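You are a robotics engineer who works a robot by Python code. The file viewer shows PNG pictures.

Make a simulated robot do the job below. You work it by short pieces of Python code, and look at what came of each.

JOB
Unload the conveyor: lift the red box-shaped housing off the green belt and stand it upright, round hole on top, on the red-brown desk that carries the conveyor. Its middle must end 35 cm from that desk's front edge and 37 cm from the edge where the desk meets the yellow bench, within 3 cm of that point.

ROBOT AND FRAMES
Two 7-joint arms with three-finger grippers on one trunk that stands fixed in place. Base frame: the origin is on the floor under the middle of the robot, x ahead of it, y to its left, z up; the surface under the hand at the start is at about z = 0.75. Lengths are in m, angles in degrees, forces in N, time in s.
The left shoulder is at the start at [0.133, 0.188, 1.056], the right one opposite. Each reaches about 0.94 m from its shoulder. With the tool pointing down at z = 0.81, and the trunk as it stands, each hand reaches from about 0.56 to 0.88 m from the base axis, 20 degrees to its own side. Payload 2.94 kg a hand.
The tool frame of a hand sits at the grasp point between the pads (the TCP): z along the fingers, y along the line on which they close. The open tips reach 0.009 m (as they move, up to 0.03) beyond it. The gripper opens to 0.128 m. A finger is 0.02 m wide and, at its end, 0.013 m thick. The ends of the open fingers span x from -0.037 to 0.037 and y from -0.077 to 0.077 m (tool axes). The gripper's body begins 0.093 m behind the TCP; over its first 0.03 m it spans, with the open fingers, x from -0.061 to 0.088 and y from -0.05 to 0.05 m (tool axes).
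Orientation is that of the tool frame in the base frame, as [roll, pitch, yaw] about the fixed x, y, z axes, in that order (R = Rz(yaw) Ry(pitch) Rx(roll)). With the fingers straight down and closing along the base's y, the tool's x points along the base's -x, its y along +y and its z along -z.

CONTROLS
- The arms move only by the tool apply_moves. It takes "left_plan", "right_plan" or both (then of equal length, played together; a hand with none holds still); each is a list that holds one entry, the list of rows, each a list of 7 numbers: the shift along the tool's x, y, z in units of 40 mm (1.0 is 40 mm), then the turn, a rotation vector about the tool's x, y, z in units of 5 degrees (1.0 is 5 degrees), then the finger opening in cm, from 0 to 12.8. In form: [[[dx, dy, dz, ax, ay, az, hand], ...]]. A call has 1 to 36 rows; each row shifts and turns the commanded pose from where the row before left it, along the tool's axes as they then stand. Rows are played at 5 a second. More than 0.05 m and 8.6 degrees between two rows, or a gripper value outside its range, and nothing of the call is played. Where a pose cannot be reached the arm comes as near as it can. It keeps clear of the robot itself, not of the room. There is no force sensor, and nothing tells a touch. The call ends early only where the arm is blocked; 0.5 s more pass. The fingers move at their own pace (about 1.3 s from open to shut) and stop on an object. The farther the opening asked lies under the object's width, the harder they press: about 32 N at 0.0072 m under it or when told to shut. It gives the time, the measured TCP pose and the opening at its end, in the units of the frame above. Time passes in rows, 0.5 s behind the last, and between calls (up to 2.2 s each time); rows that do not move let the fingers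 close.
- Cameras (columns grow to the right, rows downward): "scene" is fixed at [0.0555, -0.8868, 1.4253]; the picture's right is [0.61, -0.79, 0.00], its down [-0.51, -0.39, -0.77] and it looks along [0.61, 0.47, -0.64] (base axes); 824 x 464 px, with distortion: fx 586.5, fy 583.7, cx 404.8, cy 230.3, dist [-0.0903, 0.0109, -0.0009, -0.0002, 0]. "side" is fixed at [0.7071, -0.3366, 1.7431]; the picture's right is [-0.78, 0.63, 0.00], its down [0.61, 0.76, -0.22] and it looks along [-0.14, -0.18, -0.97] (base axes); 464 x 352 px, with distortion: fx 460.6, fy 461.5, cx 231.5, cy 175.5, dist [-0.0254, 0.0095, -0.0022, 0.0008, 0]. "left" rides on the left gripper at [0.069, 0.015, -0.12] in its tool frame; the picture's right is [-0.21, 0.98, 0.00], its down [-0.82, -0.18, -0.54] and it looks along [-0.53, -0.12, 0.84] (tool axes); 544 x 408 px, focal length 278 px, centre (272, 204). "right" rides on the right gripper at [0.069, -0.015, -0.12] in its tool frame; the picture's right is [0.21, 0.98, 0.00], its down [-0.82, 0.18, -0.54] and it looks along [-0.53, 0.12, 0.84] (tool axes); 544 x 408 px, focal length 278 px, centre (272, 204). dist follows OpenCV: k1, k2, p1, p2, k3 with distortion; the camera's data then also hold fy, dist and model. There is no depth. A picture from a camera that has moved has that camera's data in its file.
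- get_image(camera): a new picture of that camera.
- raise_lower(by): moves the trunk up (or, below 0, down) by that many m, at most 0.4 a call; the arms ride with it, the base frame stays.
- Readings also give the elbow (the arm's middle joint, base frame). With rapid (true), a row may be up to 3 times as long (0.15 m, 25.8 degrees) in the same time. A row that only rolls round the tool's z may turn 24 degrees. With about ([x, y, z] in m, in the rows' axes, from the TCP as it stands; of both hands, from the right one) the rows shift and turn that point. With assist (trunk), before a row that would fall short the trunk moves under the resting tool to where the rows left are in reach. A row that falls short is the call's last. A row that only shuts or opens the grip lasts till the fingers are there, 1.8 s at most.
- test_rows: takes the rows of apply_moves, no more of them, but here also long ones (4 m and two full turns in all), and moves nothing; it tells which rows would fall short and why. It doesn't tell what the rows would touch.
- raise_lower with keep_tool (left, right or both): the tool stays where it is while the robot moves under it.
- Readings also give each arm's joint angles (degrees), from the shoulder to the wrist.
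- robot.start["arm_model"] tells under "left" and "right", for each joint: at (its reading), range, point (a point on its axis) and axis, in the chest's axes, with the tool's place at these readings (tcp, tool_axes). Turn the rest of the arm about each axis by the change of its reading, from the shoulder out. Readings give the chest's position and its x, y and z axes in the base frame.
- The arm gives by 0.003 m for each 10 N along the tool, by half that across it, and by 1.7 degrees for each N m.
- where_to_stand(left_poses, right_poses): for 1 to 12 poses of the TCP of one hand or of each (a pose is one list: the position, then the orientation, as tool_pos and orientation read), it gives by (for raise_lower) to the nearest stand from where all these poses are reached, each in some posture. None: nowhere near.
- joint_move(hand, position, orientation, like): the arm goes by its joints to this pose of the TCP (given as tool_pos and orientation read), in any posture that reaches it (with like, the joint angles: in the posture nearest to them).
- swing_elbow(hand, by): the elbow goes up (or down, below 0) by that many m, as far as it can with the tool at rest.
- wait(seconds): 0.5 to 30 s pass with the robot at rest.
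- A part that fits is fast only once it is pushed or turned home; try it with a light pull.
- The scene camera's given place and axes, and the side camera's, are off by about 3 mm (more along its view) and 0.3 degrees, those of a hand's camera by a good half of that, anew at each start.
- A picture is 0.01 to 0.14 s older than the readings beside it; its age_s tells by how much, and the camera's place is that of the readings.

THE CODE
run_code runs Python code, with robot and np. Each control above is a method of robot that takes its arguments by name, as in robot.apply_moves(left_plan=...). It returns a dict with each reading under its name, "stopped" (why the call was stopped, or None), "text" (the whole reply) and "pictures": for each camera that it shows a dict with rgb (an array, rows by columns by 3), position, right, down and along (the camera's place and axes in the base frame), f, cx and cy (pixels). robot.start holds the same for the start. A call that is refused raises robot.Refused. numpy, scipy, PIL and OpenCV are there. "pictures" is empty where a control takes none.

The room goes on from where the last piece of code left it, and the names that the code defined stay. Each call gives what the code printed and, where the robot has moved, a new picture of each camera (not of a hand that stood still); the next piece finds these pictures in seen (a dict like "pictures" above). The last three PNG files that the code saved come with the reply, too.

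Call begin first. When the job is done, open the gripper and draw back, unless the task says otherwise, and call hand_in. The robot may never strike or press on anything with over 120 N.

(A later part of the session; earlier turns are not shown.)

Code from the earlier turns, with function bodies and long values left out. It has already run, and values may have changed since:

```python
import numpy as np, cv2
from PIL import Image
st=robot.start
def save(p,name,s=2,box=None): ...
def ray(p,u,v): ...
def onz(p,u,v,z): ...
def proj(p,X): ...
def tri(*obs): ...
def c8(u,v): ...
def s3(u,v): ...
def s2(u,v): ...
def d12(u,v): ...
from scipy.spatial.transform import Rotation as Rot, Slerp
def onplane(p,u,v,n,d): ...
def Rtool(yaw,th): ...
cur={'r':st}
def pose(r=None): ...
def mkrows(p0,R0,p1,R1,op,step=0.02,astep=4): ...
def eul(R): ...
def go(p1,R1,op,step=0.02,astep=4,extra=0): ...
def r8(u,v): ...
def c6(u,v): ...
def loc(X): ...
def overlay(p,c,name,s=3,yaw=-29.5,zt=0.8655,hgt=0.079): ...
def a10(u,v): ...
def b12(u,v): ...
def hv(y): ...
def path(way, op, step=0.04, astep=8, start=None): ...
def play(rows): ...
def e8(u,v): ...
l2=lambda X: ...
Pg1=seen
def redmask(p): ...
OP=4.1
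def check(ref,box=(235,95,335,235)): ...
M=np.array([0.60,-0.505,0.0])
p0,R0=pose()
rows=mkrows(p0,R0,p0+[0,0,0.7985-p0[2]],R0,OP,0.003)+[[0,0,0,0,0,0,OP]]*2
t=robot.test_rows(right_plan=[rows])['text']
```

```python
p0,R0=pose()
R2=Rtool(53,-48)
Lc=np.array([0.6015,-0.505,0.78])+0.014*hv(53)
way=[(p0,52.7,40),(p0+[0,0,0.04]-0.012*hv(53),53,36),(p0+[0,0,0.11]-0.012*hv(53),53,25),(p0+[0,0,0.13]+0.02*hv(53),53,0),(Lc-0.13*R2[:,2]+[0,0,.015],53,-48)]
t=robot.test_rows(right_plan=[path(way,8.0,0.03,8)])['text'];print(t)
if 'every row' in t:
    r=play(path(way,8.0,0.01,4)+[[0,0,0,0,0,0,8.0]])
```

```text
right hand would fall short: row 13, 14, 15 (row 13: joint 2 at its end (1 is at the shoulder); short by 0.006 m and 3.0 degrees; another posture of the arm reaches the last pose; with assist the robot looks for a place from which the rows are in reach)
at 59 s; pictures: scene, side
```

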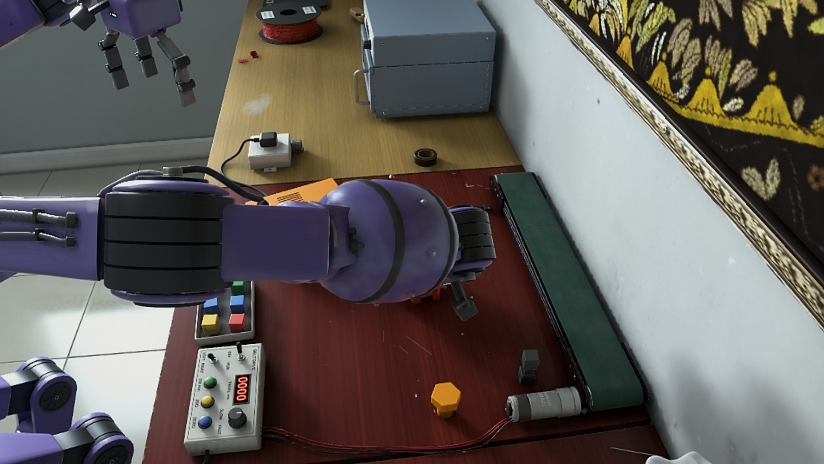

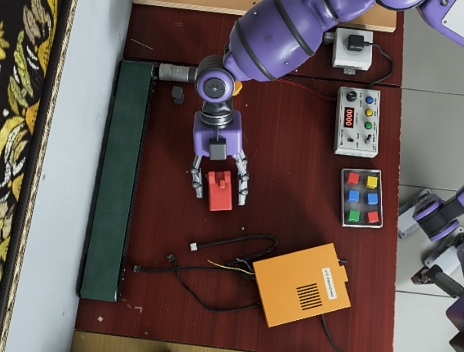

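```python
r=play(path(way[:4],8.0,0.01,4)+[[0,0,0,0,0,0,8.0]])
r=robot.swing_elbow(hand='right',by=-0.10);cur['r']=r;print(r['stopped'],r['right_elbow'],r['right_joint angles'],r['right_tool_pos'])
p0,R0=pose()
way2=[(p0,53,0),(Lc-0.11*R2[:,2]+[0,0,.015],53,-48),(Lc-0.02*R2[:,2]+[0,0,.005],53,-48),(Lc+[0,0,.06],53,-48),([0.55,-0.51,.84],10,0),([0.53,-0.505,.81],-30,50)]
rows=path(way2,8.0,0.03,8);print(len(rows));print(robot.test_rows(right_plan=[rows[:36]])['text'])
```

```text
None 63.4 [0.6138, -0.4873, 0.9289] [179.9, 0.1, -127.3] 0.0796 [-32.1, 123.8, 66.5, 70.1, 110.6, -88.8, -47.2] [0.2762, -0.4941, 1.1627] [0.0829, 0.0002, 1.0534]
None [0.2788, -0.4982, 1.1305] [-64.2, 123.9, 107.6, 69.9, 98.3, -95.8, -45.3] [0.6135, -0.488, 0.9285]
30
right hand would fall short: row 5, 6 (row 5: joint 2 at its end (1 is at the shoulder); short by 0.017 m and 8.0 degrees; another posture of the arm reaches the last pose; with assist the robot looks for a place from which the rows are in reach)
at 65 s; pictures: scene, right, side
```

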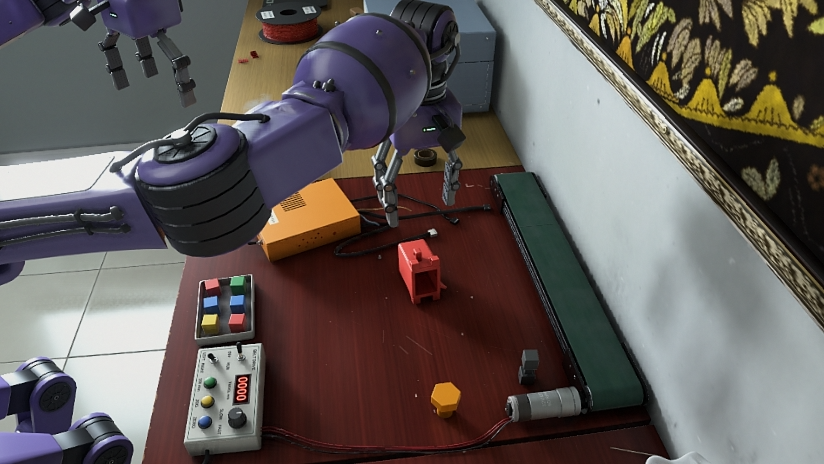

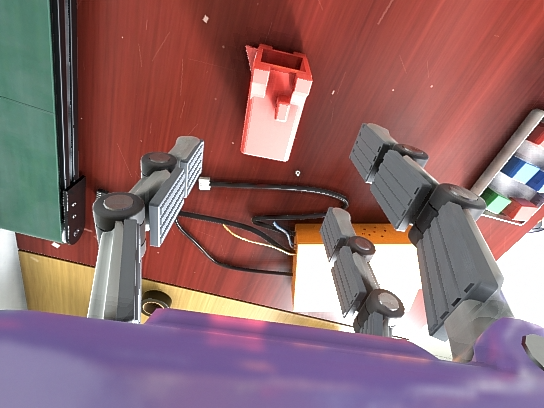

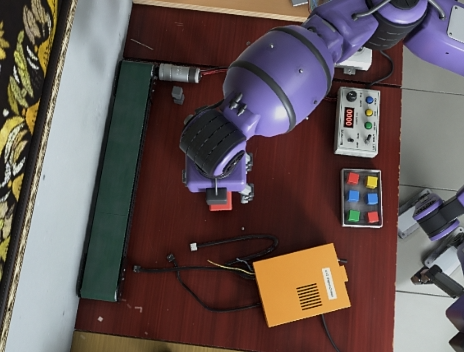

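```python
P6=seen
from scipy.optimize import least_squares
am=st['arm_model']['right'];AT=np.array(am['at']);RG=np.array(am['range']);PT=np.array(am['point']);AX=np.array(am['axis'])
def fk(q,r=None):
    r=r or cur['r'];Cp=np.array(r['chest position']);CR=np.array(r['chest axes']).T
    R=np.eye(3);t=np.zeros(3);pts=[]
    for i in range(7):
        pts.append(Cp+CR@(R@PT[i]+t))
        Ri=Rot.from_rotvec(AX[i]/np.linalg.norm(AX[i])*np.radians(q[i]-AT[i])).as_matrix()
        t=R@(PT[i]-Ri@PT[i])+t;R=R@Ri
    return Cp+CR@(R@np.array(am['tcp'])+t),CR@R@np.array(am['tool_axes']).T,np.array(pts)
q=np.array(cur['r']['right_joint angles']);a=fk(q);print(a[0],eul(a[1]),a[2][3],pose()[0])
def ik(p,R,q0,fix1=None):
    def f(q):
        a,b,_=fk(q);e=[*(a-p)*100,*Rot.from_matrix(R.T@b).as_rotvec()*20]
        if fix1 is not None:e.append((q[0]-fix1)*.1)
        return e
    s=least_squares(f,np.clip(q0,RG[:,0]+1,RG[:,1]-1),bounds=(RG[:,0],RG[:,1]));return s.x,s.cost
np.set_printoptions(precision=3,suppress=True,linewidth=150)
for nm,p in [('pre',Lc-0.10*R2[:,2]),('grasp',Lc-0.02*R2[:,2])]:
    print(nm)
    for j1 in range(-60,161,20):
        x,c=ik(p,R2,np.array([j1,120,-j1*.8+20,80,70,-80,-40.]),j1)
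        if c<1e-3: print(np.round(x),fk(x)[2][3],fk(x)[2][5])
```

```text
[ 0.6133 -0.4879  0.9271] [179.72193993558375, -0.4404475094777849, -127.20584680715429] [ 0.28   -0.5001  1.1295] [ 0.6135 -0.488   0.9285]
pre
[ 140.   55. -141.   58.  110.  -97.  -37.] [ 0.459 -0.322  1.154] [ 0.761 -0.293  1.006]
grasp
[ 120.   69. -106.   66.   83. -106.  -33.] [ 0.421 -0.41   1.082] [ 0.725 -0.341  0.953]
at 65 s; pictures: none, as the robot has not moved
```

```python
save(P6['right'],'a.png',8,(220,25,340,175))
save(P6['scene'],'b.png',12,(385,225,465,315))
p0,R0=pose()
for th in (-48,-43):
    R2=Rtool(53,th);G2=Lc-0.018*R2[:,2]+[0,0,.008]
    way2=[(p0,53,0),(G2+[0,0,.075],53,th),(G2,53,th),(G2+[0,0,.025],53,th),([0.56,-0.51,.835],15,0),([0.53,-0.505,.81],-30,100+th)]
    rows=path(way2,8.0,0.03,8);print(len(rows));print(robot.test_rows(right_plan=[rows[:36]])['text'])
    for nm,p in [('pre',G2+[0,0,.075]),('grasp',G2)]:
        print(nm)
        for j1 in list(range(-60,161,15)):
            x,c=ik(p,R2,np.array([j1,120,-j1*.8+20,80,70,-80,-40.]),j1)
            if c<1e-3: print(np.round(x),fk(x)[2][3],fk(x)[2][5])
```

```text
27
right hand would fall short: row 6, 7, 8, 9 (row 6: joint 2, 6 at its end (1 is at the shoulder); short by 0.004 m and 4.0 degrees; another posture of the arm reaches the last pose; with assist the robot looks for a place from which the rows are in reach)
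pre
[ 135.   71. -119.   69.   90. -108.  -35.] [ 0.412 -0.407  1.145] [ 0.725 -0.342  1.034]
grasp
[ 120.   70. -104.   66.   82. -107.  -33.] [ 0.419 -0.413  1.084] [ 0.725 -0.342  0.959]
[ 135.   64. -136.   66.  101.  -94.  -33.] [ 0.438 -0.374  1.135] [ 0.725 -0.342  0.959]
28
right hand would fall short: row 8, 9 (row 8: joint 2 at its end (1 is at the shoulder); short by 0.025 m and 0.0 degrees; another posture of the arm reaches the last pose; with assist the robot looks for a place from which the rows are in reach)
pre
[ -60.  146.   90.   57.   75. -115.  -43.] [ 0.385 -0.408  1.094] [ 0.715 -0.354  1.05 ]
[ 135.   74. -115.   71.   90. -106.  -35.] [ 0.399 -0.422  1.148] [ 0.715 -0.354  1.05 ]
[ 150.   66. -147.   70.  108.  -92.  -38.] [ 0.414 -0.375  1.201] [ 0.715 -0.354  1.05 ]
grasp
[ 105.   73.  -76.   69.   70. -115.  -35.] [ 0.396 -0.441  1.041] [ 0.715 -0.354  0.975]
[ 120.   73. -102.   69.   84. -105.  -33.] [ 0.406 -0.428  1.09 ] [ 0.715 -0.354  0.975]
[ 135.   68. -131.   69.   99.  -93.  -33.] [ 0.423 -0.395  1.139] [ 0.715 -0.354  0.975]
at 65 s; pictures: scene, side, a.png, b.png
```

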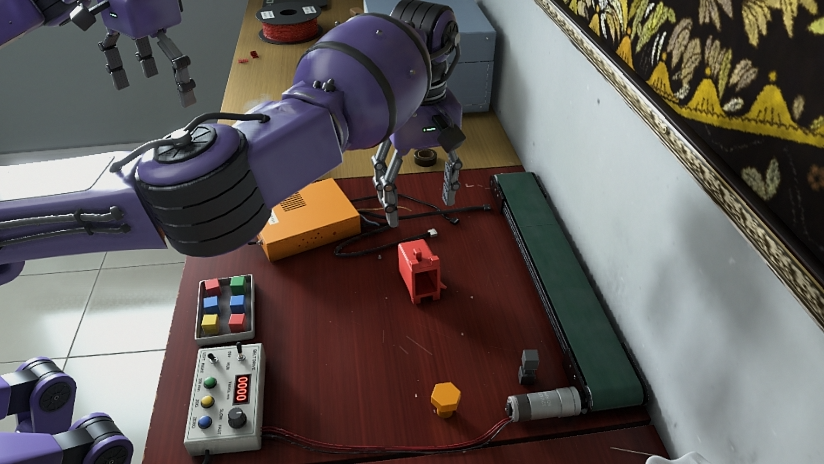

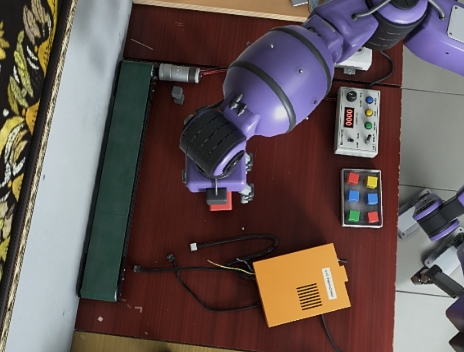

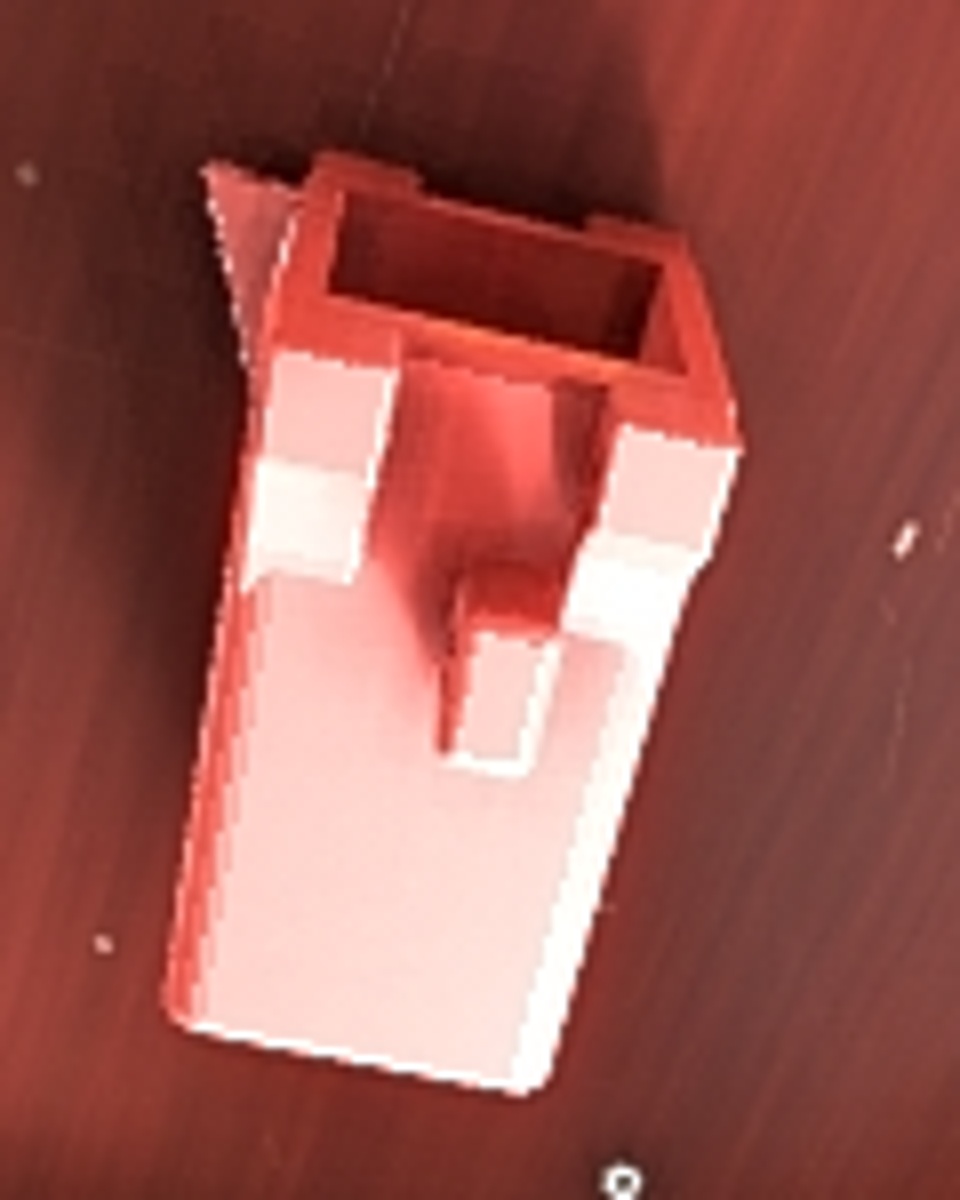

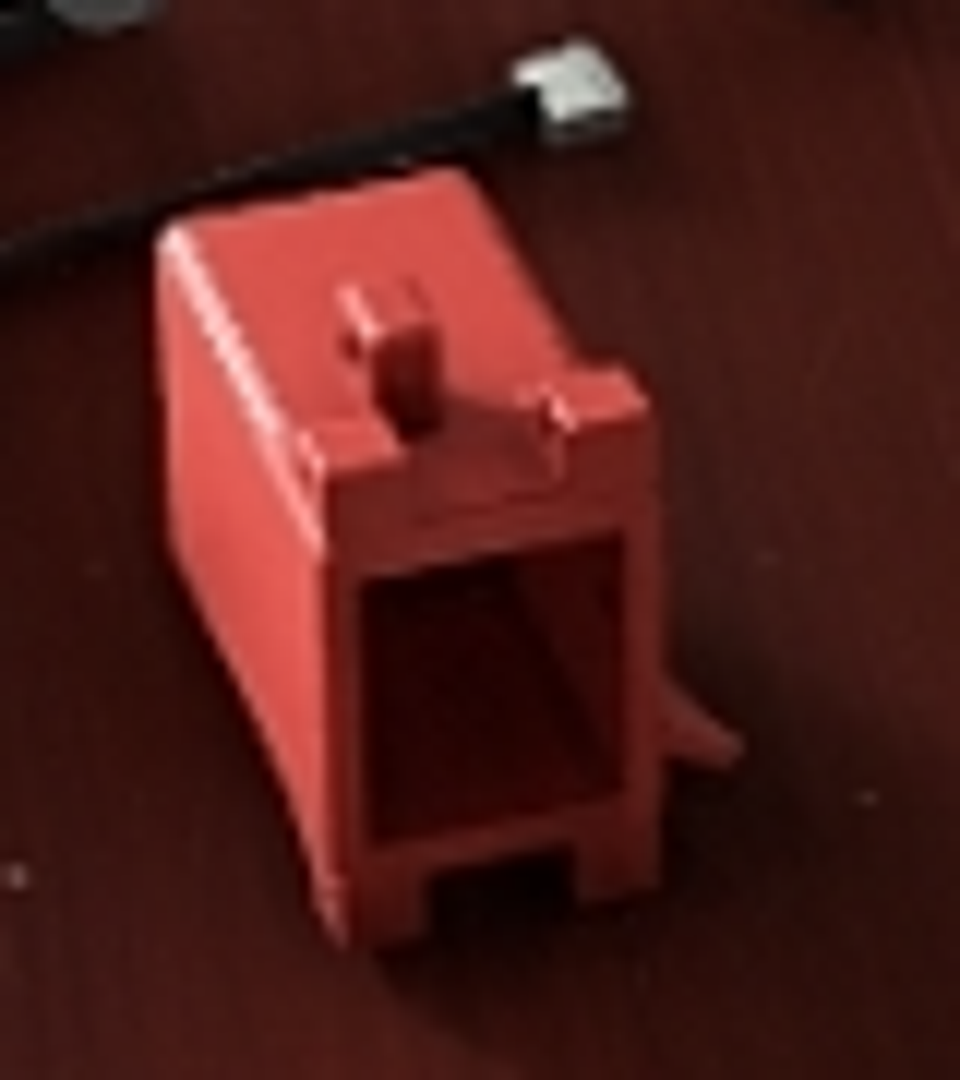

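```python
def f8(u,v): return (220+u/8-.5,25+v/8-.5)
def g12(u,v): return (385+u/12-.5,225+v/12-.5)
def model(x,pts):
    # x: centre xyz, yaw of the hole end, dip of the hole end ; pts: (lug, finside, hole)
    h=hv(x[3]);d=np.radians(x[4]);Zv=np.array([0,0,1.])
    a=h*np.cos(d)-Zv*np.sin(d);l=h*np.sin(d)+Zv*np.cos(d);w=np.cross(h,Zv)
    return x[:3]+np.array(pts)@np.stack([l,w,a])
A=-.0393
oh=[((-.0215,.018,A),(343,190)),((-.0215,-.018,A),(663,265)),((.0215,.018,A),(330,293)),((.0215,-.018,A),(687,375)),((.039,.022,A),(275,352)),((.039,-.022,A),(740,450)),((.026,.021,-A),(170,1020)),((.026,-.021,-A),(545,1095))]
os_=[((.0215,-.018,A),(358,580)),((.0215,.018,A),(628,532)),((-.0215,-.018,A),(370,845)),((-.0215,.018,A),(622,790)),((.026,-.021,-A),(160,228)),((.026,.021,-A),(462,168))]
def res(x,ws):
    e=(proj(P6['right'],model(x,[o[0] for o in oh]))-[f8(*o[1]) for o in oh]).ravel()
    e2=(proj(P6['scene'],model(x,[o[0] for o in os_]))-[g12(*o[1]) for o in os_]).ravel()
    return np.r_[e,e2*ws]
np.set_printoptions(precision=4)
for ws in (0,0.5):
    s=least_squares(res,np.array([.61,-.49,.78,53,10]),args=(ws,),x_scale=[.01,.01,.01,5,5]);print(s.x,np.abs(s.fun).max())
p0,R0=pose()
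L2=np.array([0.62,-0.53,0.78]);R2=Rtool(148,-48);G2=L2-0.018*R2[:,2]+[0,0,.008]
way2=[(p0,53,0),([.61,-.495,.80],53,0),([.61,-.495,.82],53,0),(L2+[0,0,.04],148,0),(L2+[0,0,.02],148,0),(L2+[0,0,.12],148,0),(G2-.08*R2[:,2],148,-48),(G2,148,-48),(G2+[0,0,.025],148,-48),([0.56,-0.51,.835],60,0),([0.53,-0.505,.81],-20,52)]
rows=path(way2,8.0,0.1,20);print(len(rows));print(robot.test_rows(right_plan=[rows[:36]])['text'])
```

```text
[ 0.6078 -0.4948  0.7861 53.7618  8.9553] 1.5023180609632334
[ 0.6079 -0.494   0.7816 53.7733  8.6813] 2.2310162679225414
26
every row is in reach
at 65 s; pictures: scene, side
```

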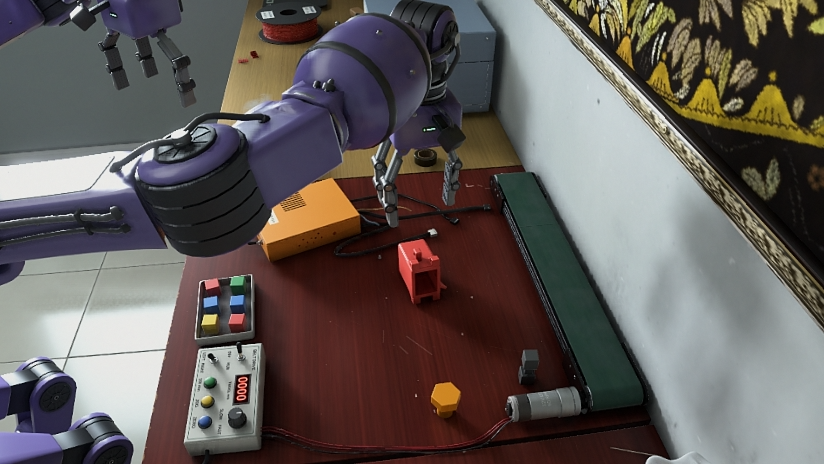

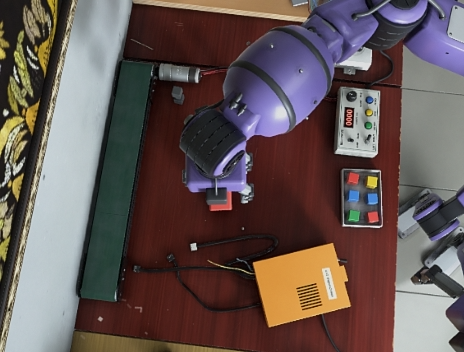

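```python
r=robot.swing_elbow(hand='right',by=0.05);cur['r']=r;print(r['stopped'],r['right_elbow'],r['right_joint angles'])
Gv=np.array([0.6085,-0.4945,0.797])
p0,_=pose()
r=play(path([(p0,53,0),(Gv+[0,0,.085],53.7,0),(Gv+[0,0,.02],53.7,0)],7.5,0.009,4)+[[0,0,0,0,0,0,7.5]])
r=go(Gv,Rtool(53.7,0),7.5,0.006,extra=2)
```

```text
None [0.2751, -0.4878, 1.1749] [-27.0, 124.8, 58.5, 70.2, 113.1, -87.0, -47.8]
None 69.9 [0.6092, -0.4943, 0.8164] [179.9, 0.2, -126.1] 0.0741 [-34.9, 124.9, 52.6, 74.4, 115.7, -71.8, -49.4] [0.2831, -0.4919, 1.1472] [0.0844, -0.0004, 1.0473]
None 71.3 [0.608, -0.4957, 0.7968] [-179.6, 0.0, -126.1] 0.0741 [-36.9, 125.5, 51.7, 74.8, 115.9, -68.5, -49.2] [0.2859, -0.4913, 1.1413] [0.0842, -0.0004, 1.0473]
at 71 s; pictures: scene, right, side
```

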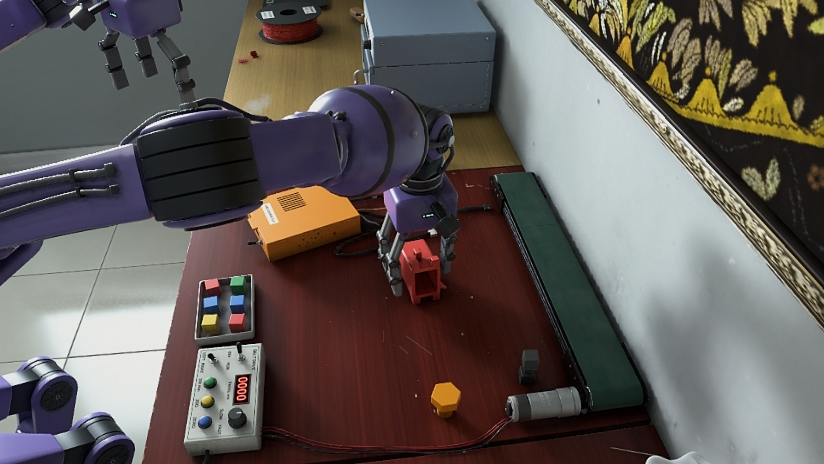

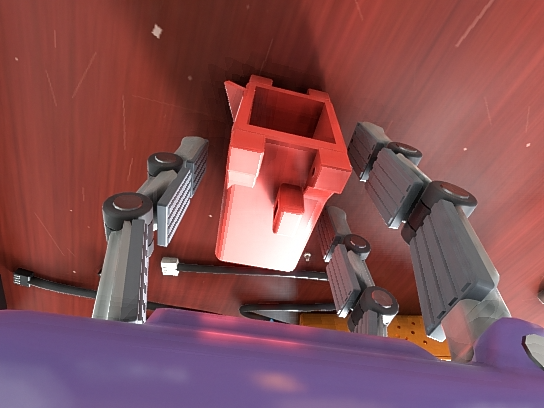

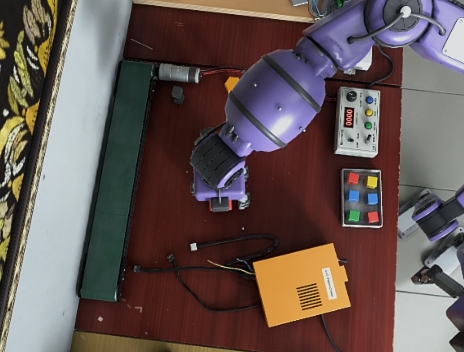

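```python
r=play([[0,0,0,0,0,0,o] for o in (6.2,5.2,4.6,4.1,4.1,4.1,4.1)])
ref2=robot.get_image(camera='right')['pictures']['right'];pg2,Rg2=pose()
if 0.044<r['right_opening']<0.048:
    r=play(path([(pg2,53.9,0),(pg2+[0,0,.012],53.9,0)],OP,0.004))
    if check(ref2,(235,95,335,235)):
        p0,_=pose()
        r=play(path([(p0,53.9,0),([0.62,-0.53,pg2[2]+.012],148,0)],OP,0.01,4)+[[0,0,0,0,0,0,OP]])
        check(ref2)
```

```text
None 73.6 [0.6081, -0.4956, 0.7968] [-179.6, 0.0, -126.1] 0.046 [-36.9, 125.5, 51.7, 74.8, 115.8, -68.4, -49.2] [0.2859, -0.4913, 1.1413] [0.0843, -0.0004, 1.0473]
None 74.8 [0.61, -0.4949, 0.8097] [179.8, -0.2, -126.2] 0.046 [-35.6, 125.6, 51.9, 74.0, 116.1, -70.9, -49.5] [0.2902, -0.4893, 1.1469] [0.0843, -0.0004, 1.0473]
match 0.99 shift px 0 0
None 80.0 [0.6191, -0.5285, 0.8095] [-180.0, 0.0, -32.0] 0.046 [-46.5, 126.6, 62.2, 64.8, 116.0, -72.8, -150.4] [0.2949, -0.4892, 1.1339] [0.0821, -0.0005, 1.0526]
match 0.69 shift px 0 0
at 80 s; pictures: scene, right, side
```

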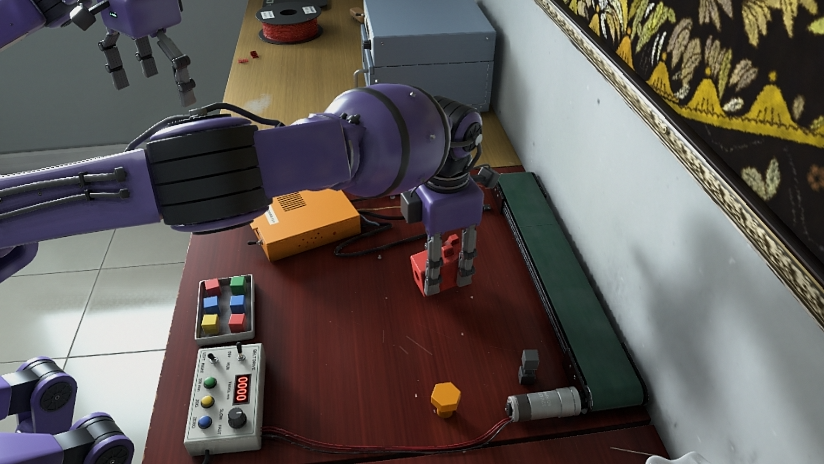

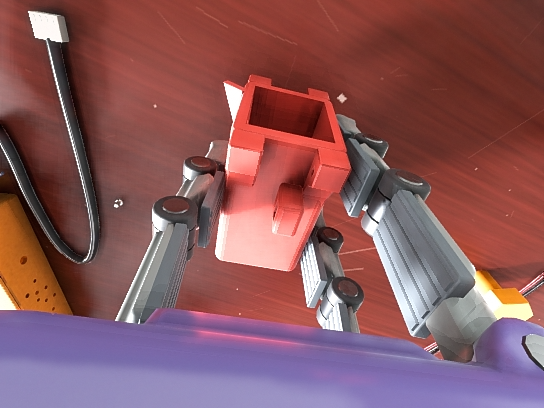

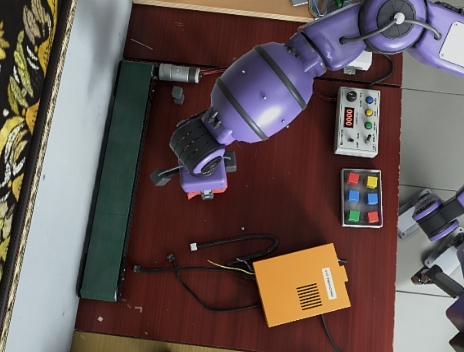

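```python
p0,R0=pose()
r=go([p0[0],p0[1],pg2[2]+0.0003],R0,OP,0.003,extra=2)
r=play([[0,0,0,0,0,0,o] for o in (4.5,4.9,5.4,6.2,7.5,7.5,7.5)])
p0,R0=pose()
C2=p0-Rot.from_euler('z',94.1,degrees=True).apply(pg2-np.array([0.608,-0.4944,0.781]));print(C2)
R2=Rtool(148,-48);G2=C2+0.018*hv(148)+[0,0,.021]
way=[(p0,148,0),(p0+[0,0,.085],148,0),(p0+[0,0,.10]+0.04*hv(148),148,-24),(G2-0.09*R2[:,2]+[0,0,.01],148,-48)]
t=robot.test_rows(right_plan=[path(way+[(G2,148,-48)],7.5,0.03,8)])['text'];print(t)
if 'every row' in t: r=play(path(way,7.5,0.01,4)+[[0,0,0,0,0,0,7.5]])
```

```text
None 81.5 [0.6183, -0.5306, 0.7974] [179.9, 0.0, -32.1] 0.046 [-47.8, 126.9, 61.7, 64.8, 116.6, -71.1, -150.5] [0.2965, -0.4885, 1.1322] [0.082, -0.0005, 1.0526]
None 83.5 [0.6183, -0.5307, 0.7972] [179.9, 0.0, -32.1] 0.0746 [-47.8, 127.0, 61.7, 64.8, 116.6, -71.1, -150.5] [0.2947, -0.4877, 1.129] [0.082, -0.0005, 1.0526]
[ 0.6171 -0.5309  0.7814]
every row is in reach
None 88.1 [0.5435, -0.4856, 0.8716] [-179.9, -48.4, -32.2] 0.0746 [-30.9, 93.7, 58.0, 128.9, 42.0, -65.7, -95.5] [0.1108, -0.5565, 1.0978] [0.0819, -0.0005, 1.0526]
at 88 s; pictures: scene, right, side
```

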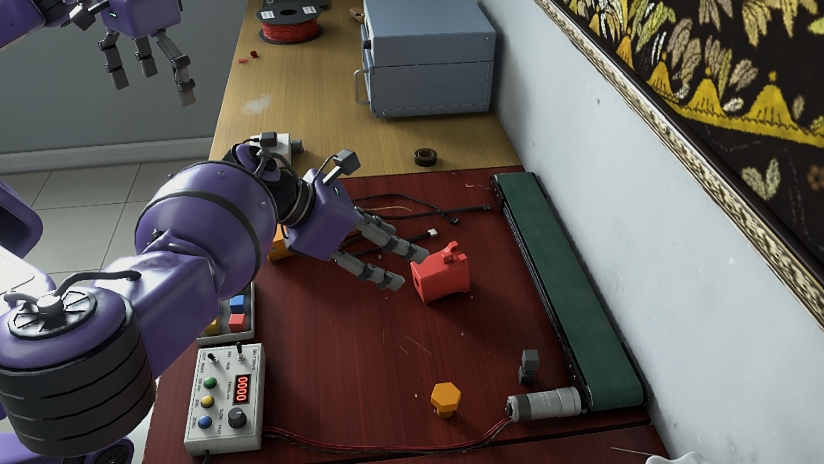

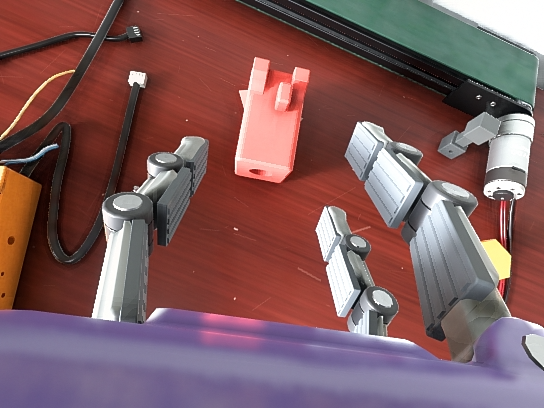

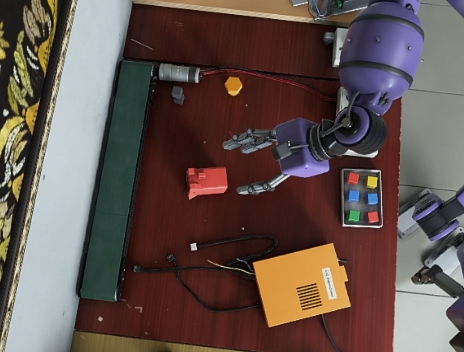

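```python
P7=seen
def ov(p,x,name,s,box):
    im=cv2.resize(p['rgb'],None,fx=s,fy=s,interpolation=cv2.INTER_CUBIC)
    V=model(np.array(x,float),[(a*.027,b*.0228,z) for z in (.0393,-.0393) for a,b in ((-1,-1),(1,-1),(1,1),(-1,1))]+[(0,0,.0393),(.039,.022,A),(.039,-.022,A),(-.039,.022,A),(-.039,-.022,A)])
    q=((proj(p,V)+.5)*s).astype(int)
    for i,j in [(0,1),(1,2),(2,3),(3,0),(4,5),(5,6),(6,7),(7,4),(0,4),(1,5),(2,6),(3,7)]:
        cv2.line(im,tuple(map(int,q[i])),tuple(map(int,q[j])),(0,255,255),1)
    for k in q[8:]: cv2.circle(im,tuple(map(int,k)),4,(255,255,0),-1)
    Image.fromarray(im).crop([b*s for b in box]).save(name)
x2=[*C2,147.8,9]
ov(P7['right'],x2,'a.png',6,(200,40,350,200));ov(P7['scene'],x2,'b.png',9,(390,225,490,320))
```

```text
at 88 s; pictures: a.png, b.png
```

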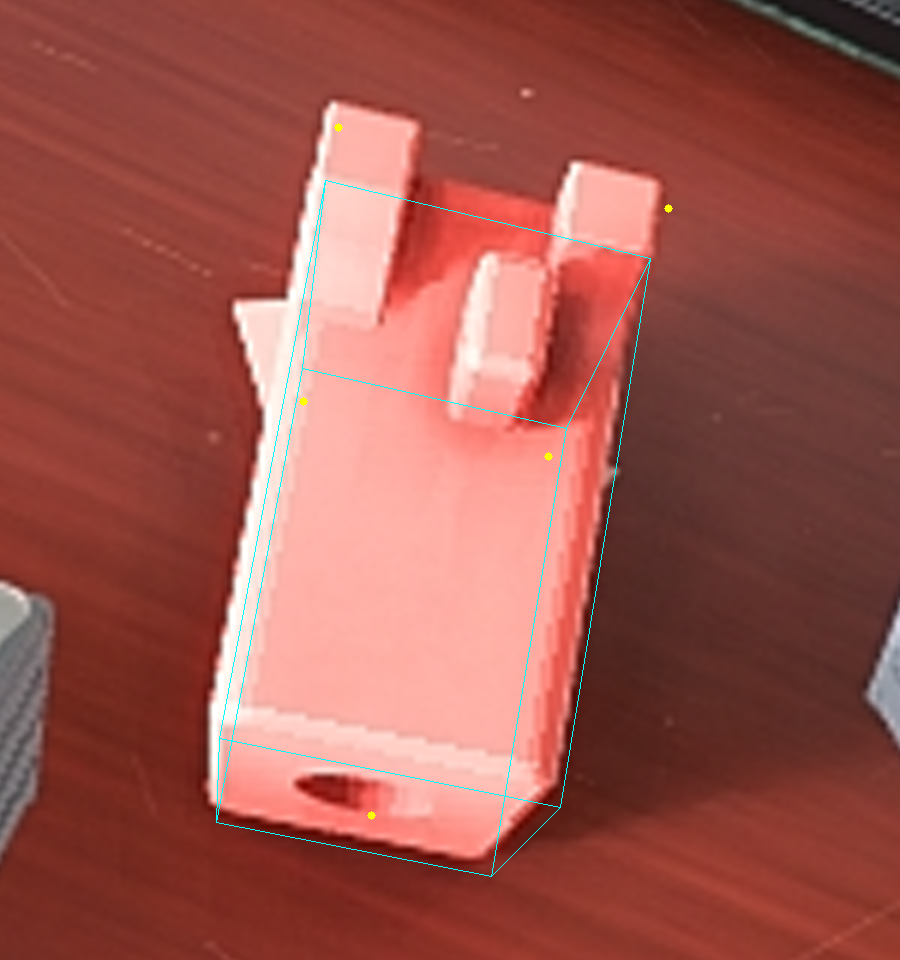

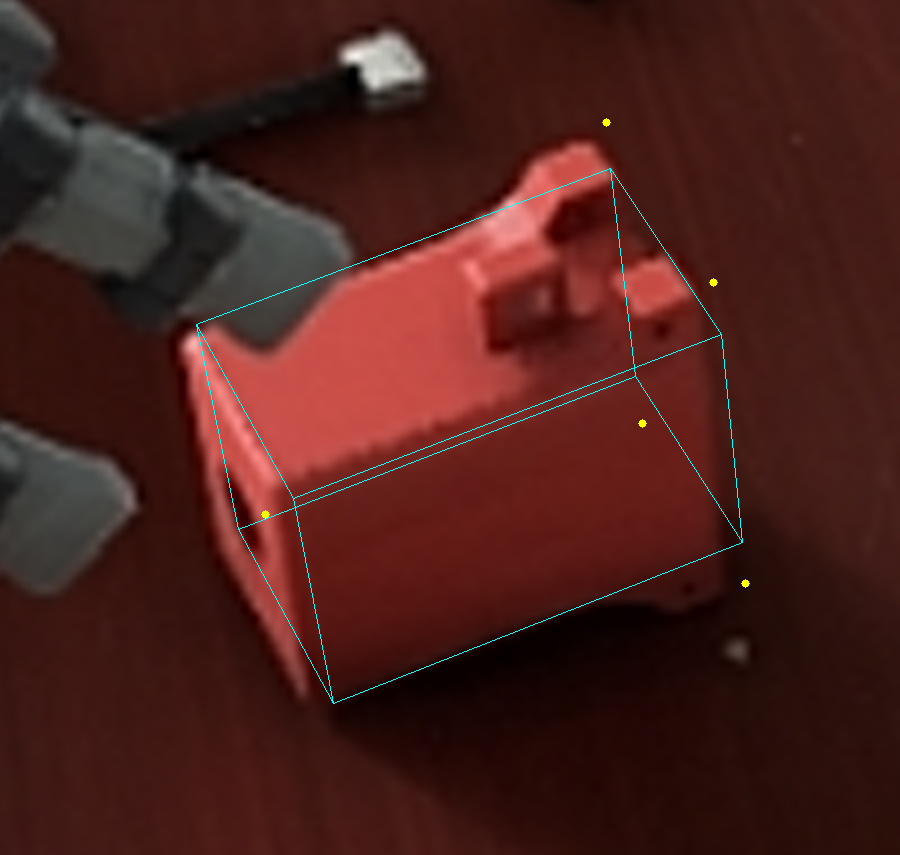

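```python
G2=C2+0.0175*hv(148)+[0.0005,0.0008,.021]
r=go(G2-0.025*R2[:,2]+[0,0,.003],R2,7.2,0.009,3,extra=1)
r=go(G2,R2,7.2,0.005,3,extra=2);print(G2)
save(robot.get_image(camera='scene')['pictures']['scene'],'a.png',8,(340,190,490,320))
```

```text
None 90.1 [0.5898, -0.5092, 0.8228] [-179.8, -47.8, -32.0] 0.0719 [-31.5, 102.5, 48.4, 117.8, 37.7, -54.9, -88.7] [0.1563, -0.5484, 1.114] [0.0822, -0.0005, 1.0525]
None 91.7 [0.6006, -0.5219, 0.8017] [-179.8, -47.8, -32.0] 0.0719 [-32.4, 106.1, 44.6, 113.4, 35.6, -50.3, -84.8] [0.18, -0.5435, 1.119] [0.0819, -0.0005, 1.0526]
[ 0.6028 -0.5208  0.8024]
at 92 s; pictures: scene, right, side, a.png
```

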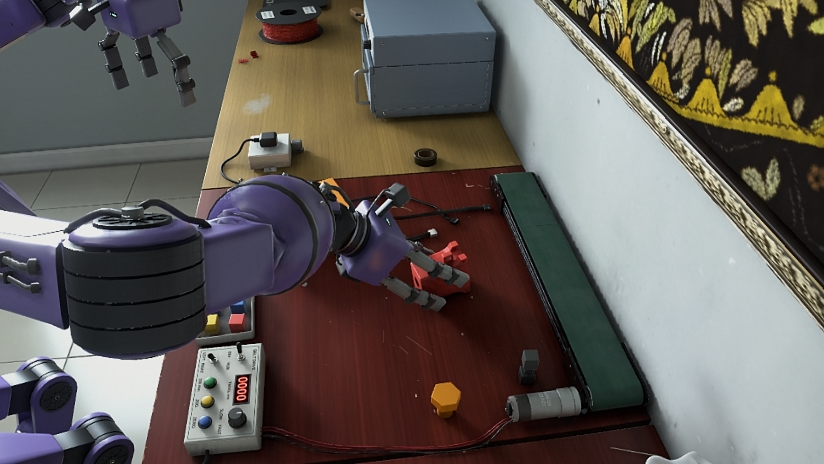

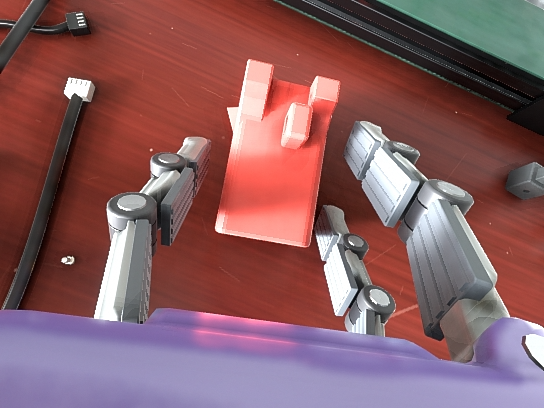

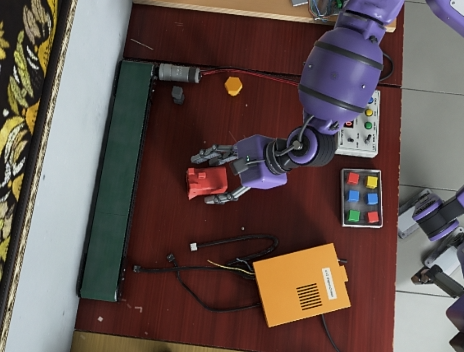

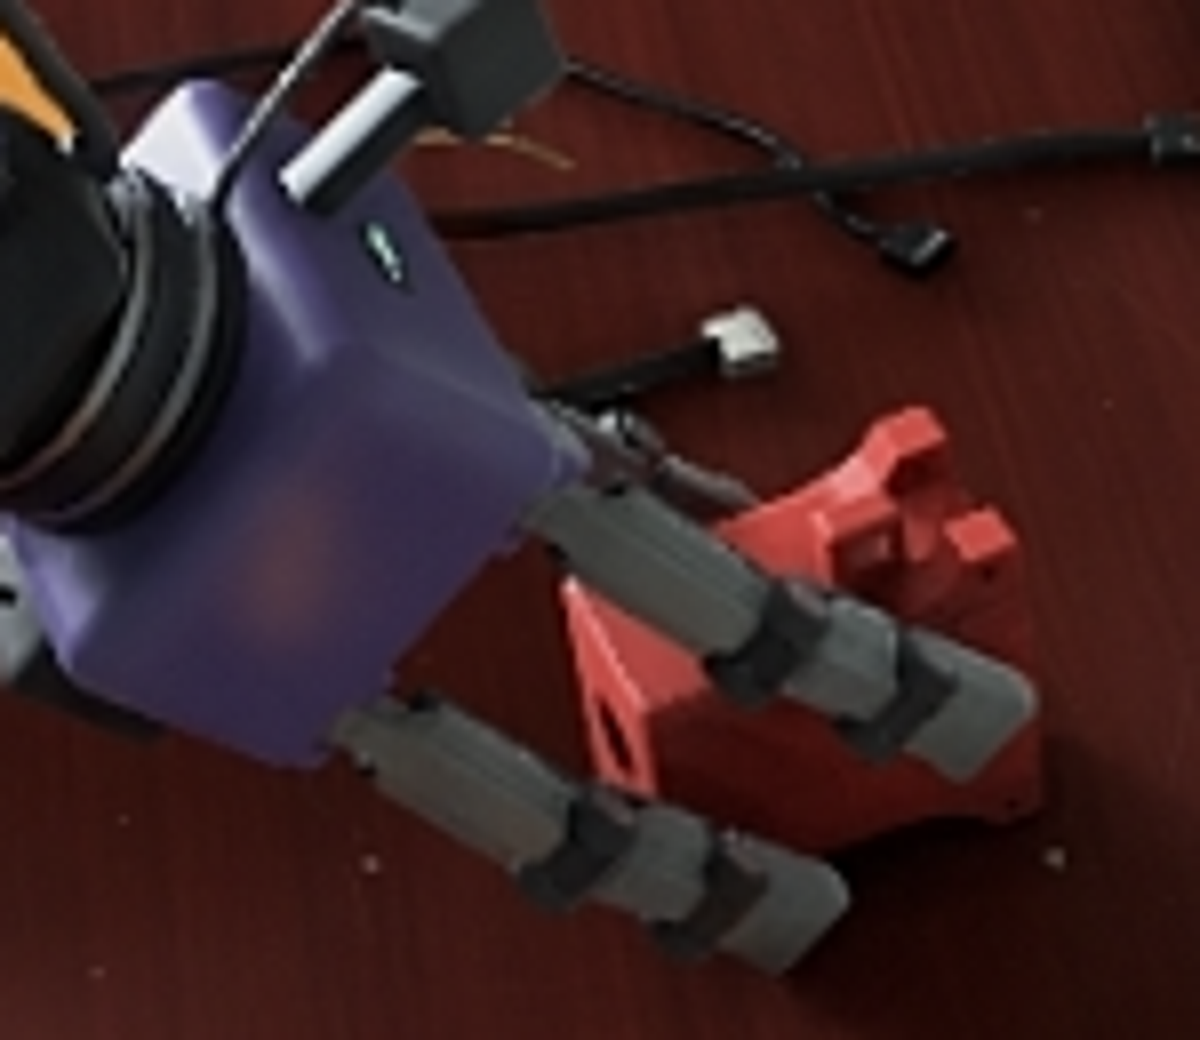

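```python
r=play(mkrows(*pose(),G2+[0,0,-0.0008],pose()[1],6.2)+[[0,0,0,0,0,0,o] for o in (6.2,5.2,4.6,4.1,4.1,4.1,4.1)])
ref3=robot.get_image(camera='right')['pictures']['right'];pg3,Rg3=pose()
save(robot.get_image(camera='scene')['pictures']['scene'],'a.png',8,(340,190,490,320))
off=Rg3.T@(C2+[0.001,0.0003,0]-pg3);print('centre in tool',off)
Rf=Rtool(5,51);Pf=np.array([0.540,-0.508,0.748+0.0393])-Rf@off;print(Pf)
way=[(pg3,148,-48),(pg3+[0,0,.025],148,-48),([0.57,-0.52,.835],76,0),(Pf+[0,0,.03],5,51),(Pf,5,51),(Pf+[0,0,.1]-0.04*hv(5),5,45)]
print(robot.test_rows(right_plan=[path(way,OP,0.03,8)])['text'])
```

```text
None 93.9 [0.6032, -0.5204, 0.8015] [-179.7, -47.8, -32.1] 0.0457 [-32.4, 106.5, 44.5, 113.1, 35.8, -50.2, -84.6] [0.1811, -0.5419, 1.1213] [0.082, -0.0005, 1.0526]
centre in tool [-0.0028  0.0008  0.0269]
[ 0.5175 -0.5108  0.8021]
every row is in reach
at 94 s; pictures: scene, right, side, a.png
```

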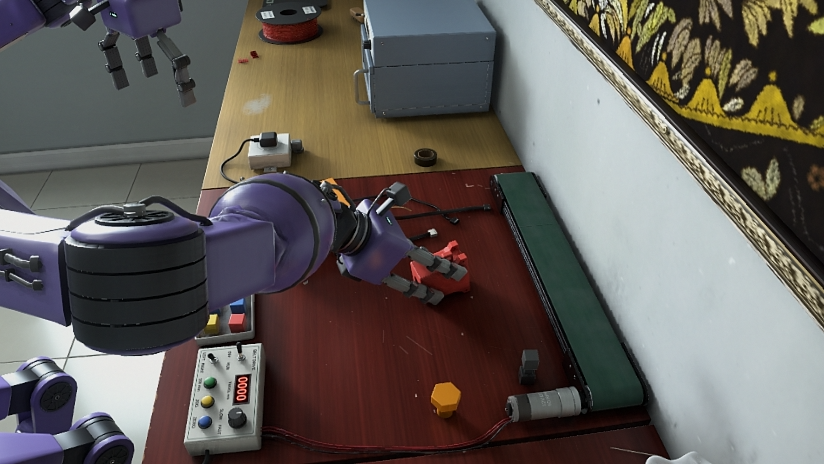

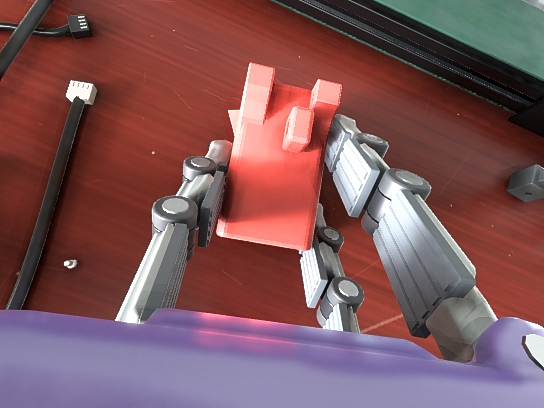

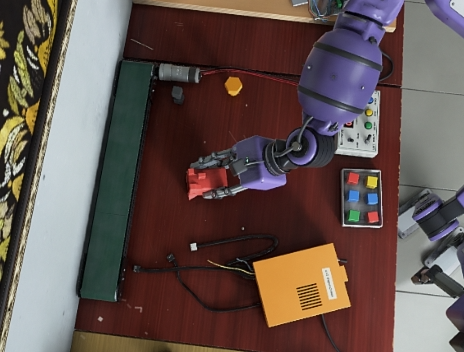

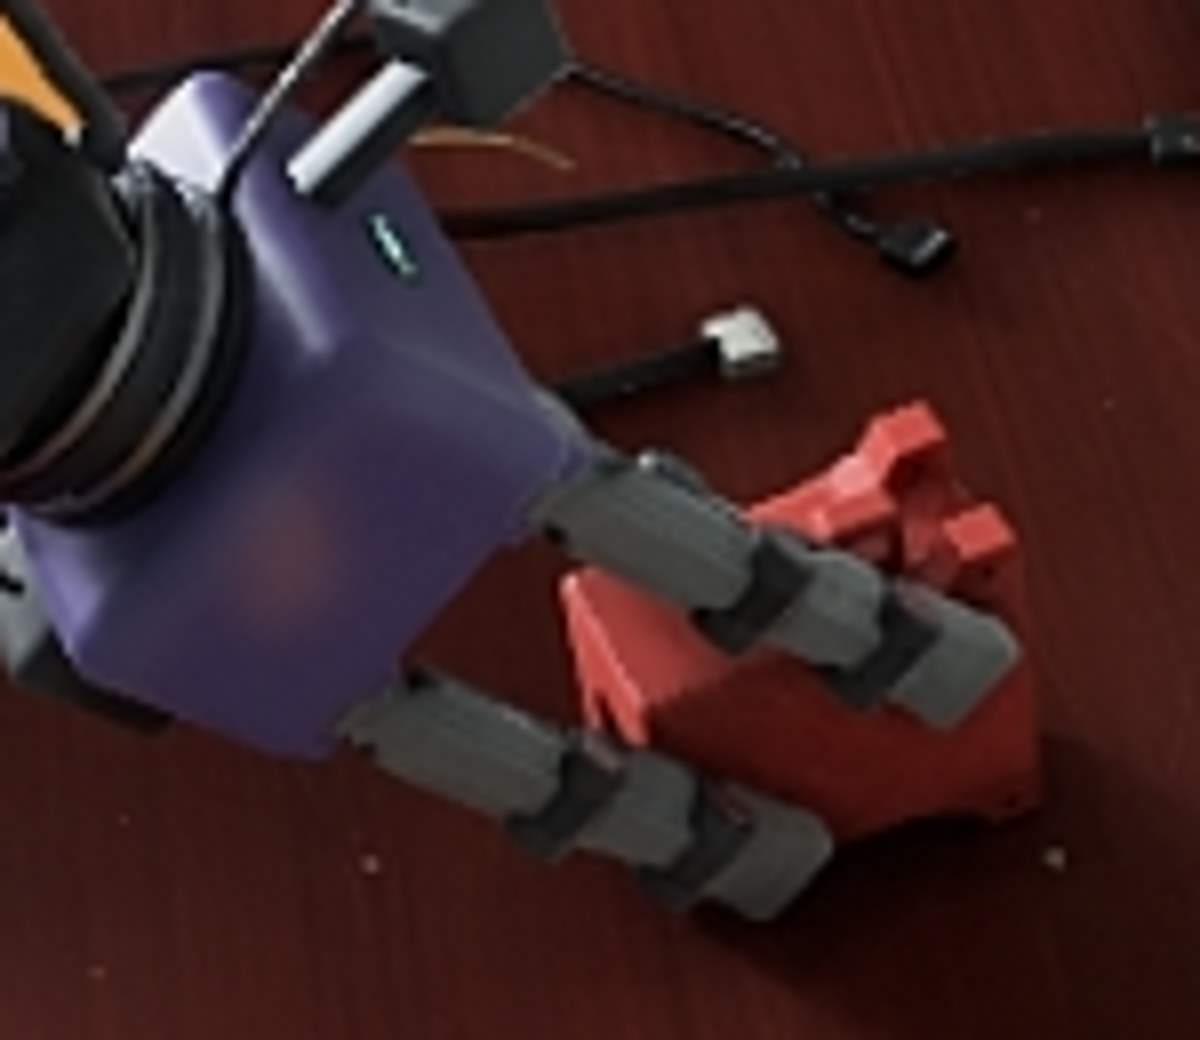

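```python
r=play(path([(pg3,148,-48),([pg3[0],pg3[1],.835],148,-48)],OP,0.006))
if check(ref3,(235,75,335,235)):
    p0,_=pose()
    r=play(path([(p0,148,-48),([0.59,-0.52,.844],125,-30),([0.57,-0.52,.845],76,0)],OP,0.01,3.5))
    check(ref3,(235,75,335,235))
```

```text
None 95.6 [0.6027, -0.5211, 0.8337] [-180.0, -48.2, -31.9] 0.0457 [-29.8, 103.1, 48.5, 114.8, 40.4, -54.1, -91.9] [0.1621, -0.5497, 1.1166] [0.082, -0.0005, 1.0526]
match 0.92 shift px 0 0
None 101.2 [0.5697, -0.5205, 0.8459] [179.8, -0.5, -104.2] 0.0457 [-27.9, 116.6, 52.7, 80.1, 109.7, -78.3, -70.7] [0.2385, -0.5161, 1.1441] [0.083, 0.0002, 1.0465]
match 0.47 shift px 0 0
at 101 s; pictures: scene, right, side
```

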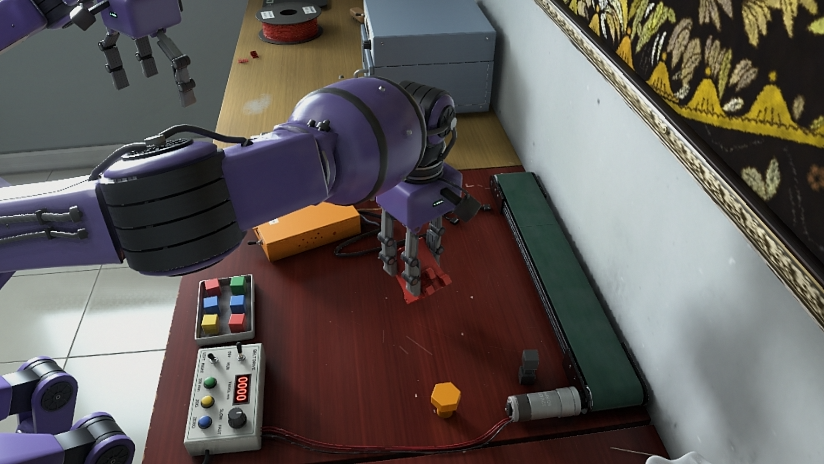

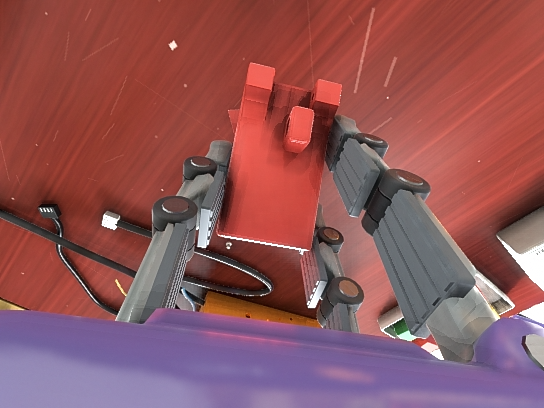

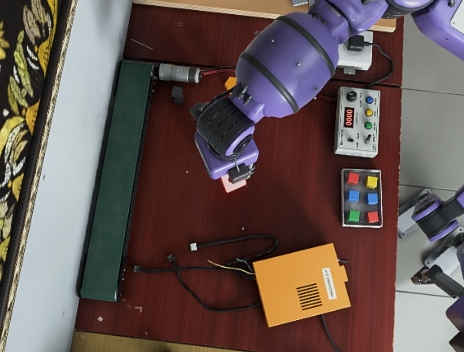

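```python
p0,_=pose()
r=play(path([(p0,76,0),(Pf+[0.01,0,.038],20,40),(Pf+[0,0,.028],5,51),(Pf+[0,0,.018],5,51)],OP,0.005,3.5)+[[0,0,0,0,0,0,OP]]*2)
check(ref3,(235,75,335,235))
save(robot.get_image(camera='side')['pictures']['side'],'a.png',6,(180,70,390,220))
```

```text
None 107.4 [0.517, -0.5098, 0.8209] [179.6, 51.1, -175.0] 0.0457 [-42.0, 80.5, 56.0, 117.5, 75.8, -18.8, 15.2] [0.0187, -0.5544, 1.0911] [0.0835, -0.0002, 1.0503]
match 0.39 shift px 0 0
at 107 s; pictures: scene, right, side, a.png
```

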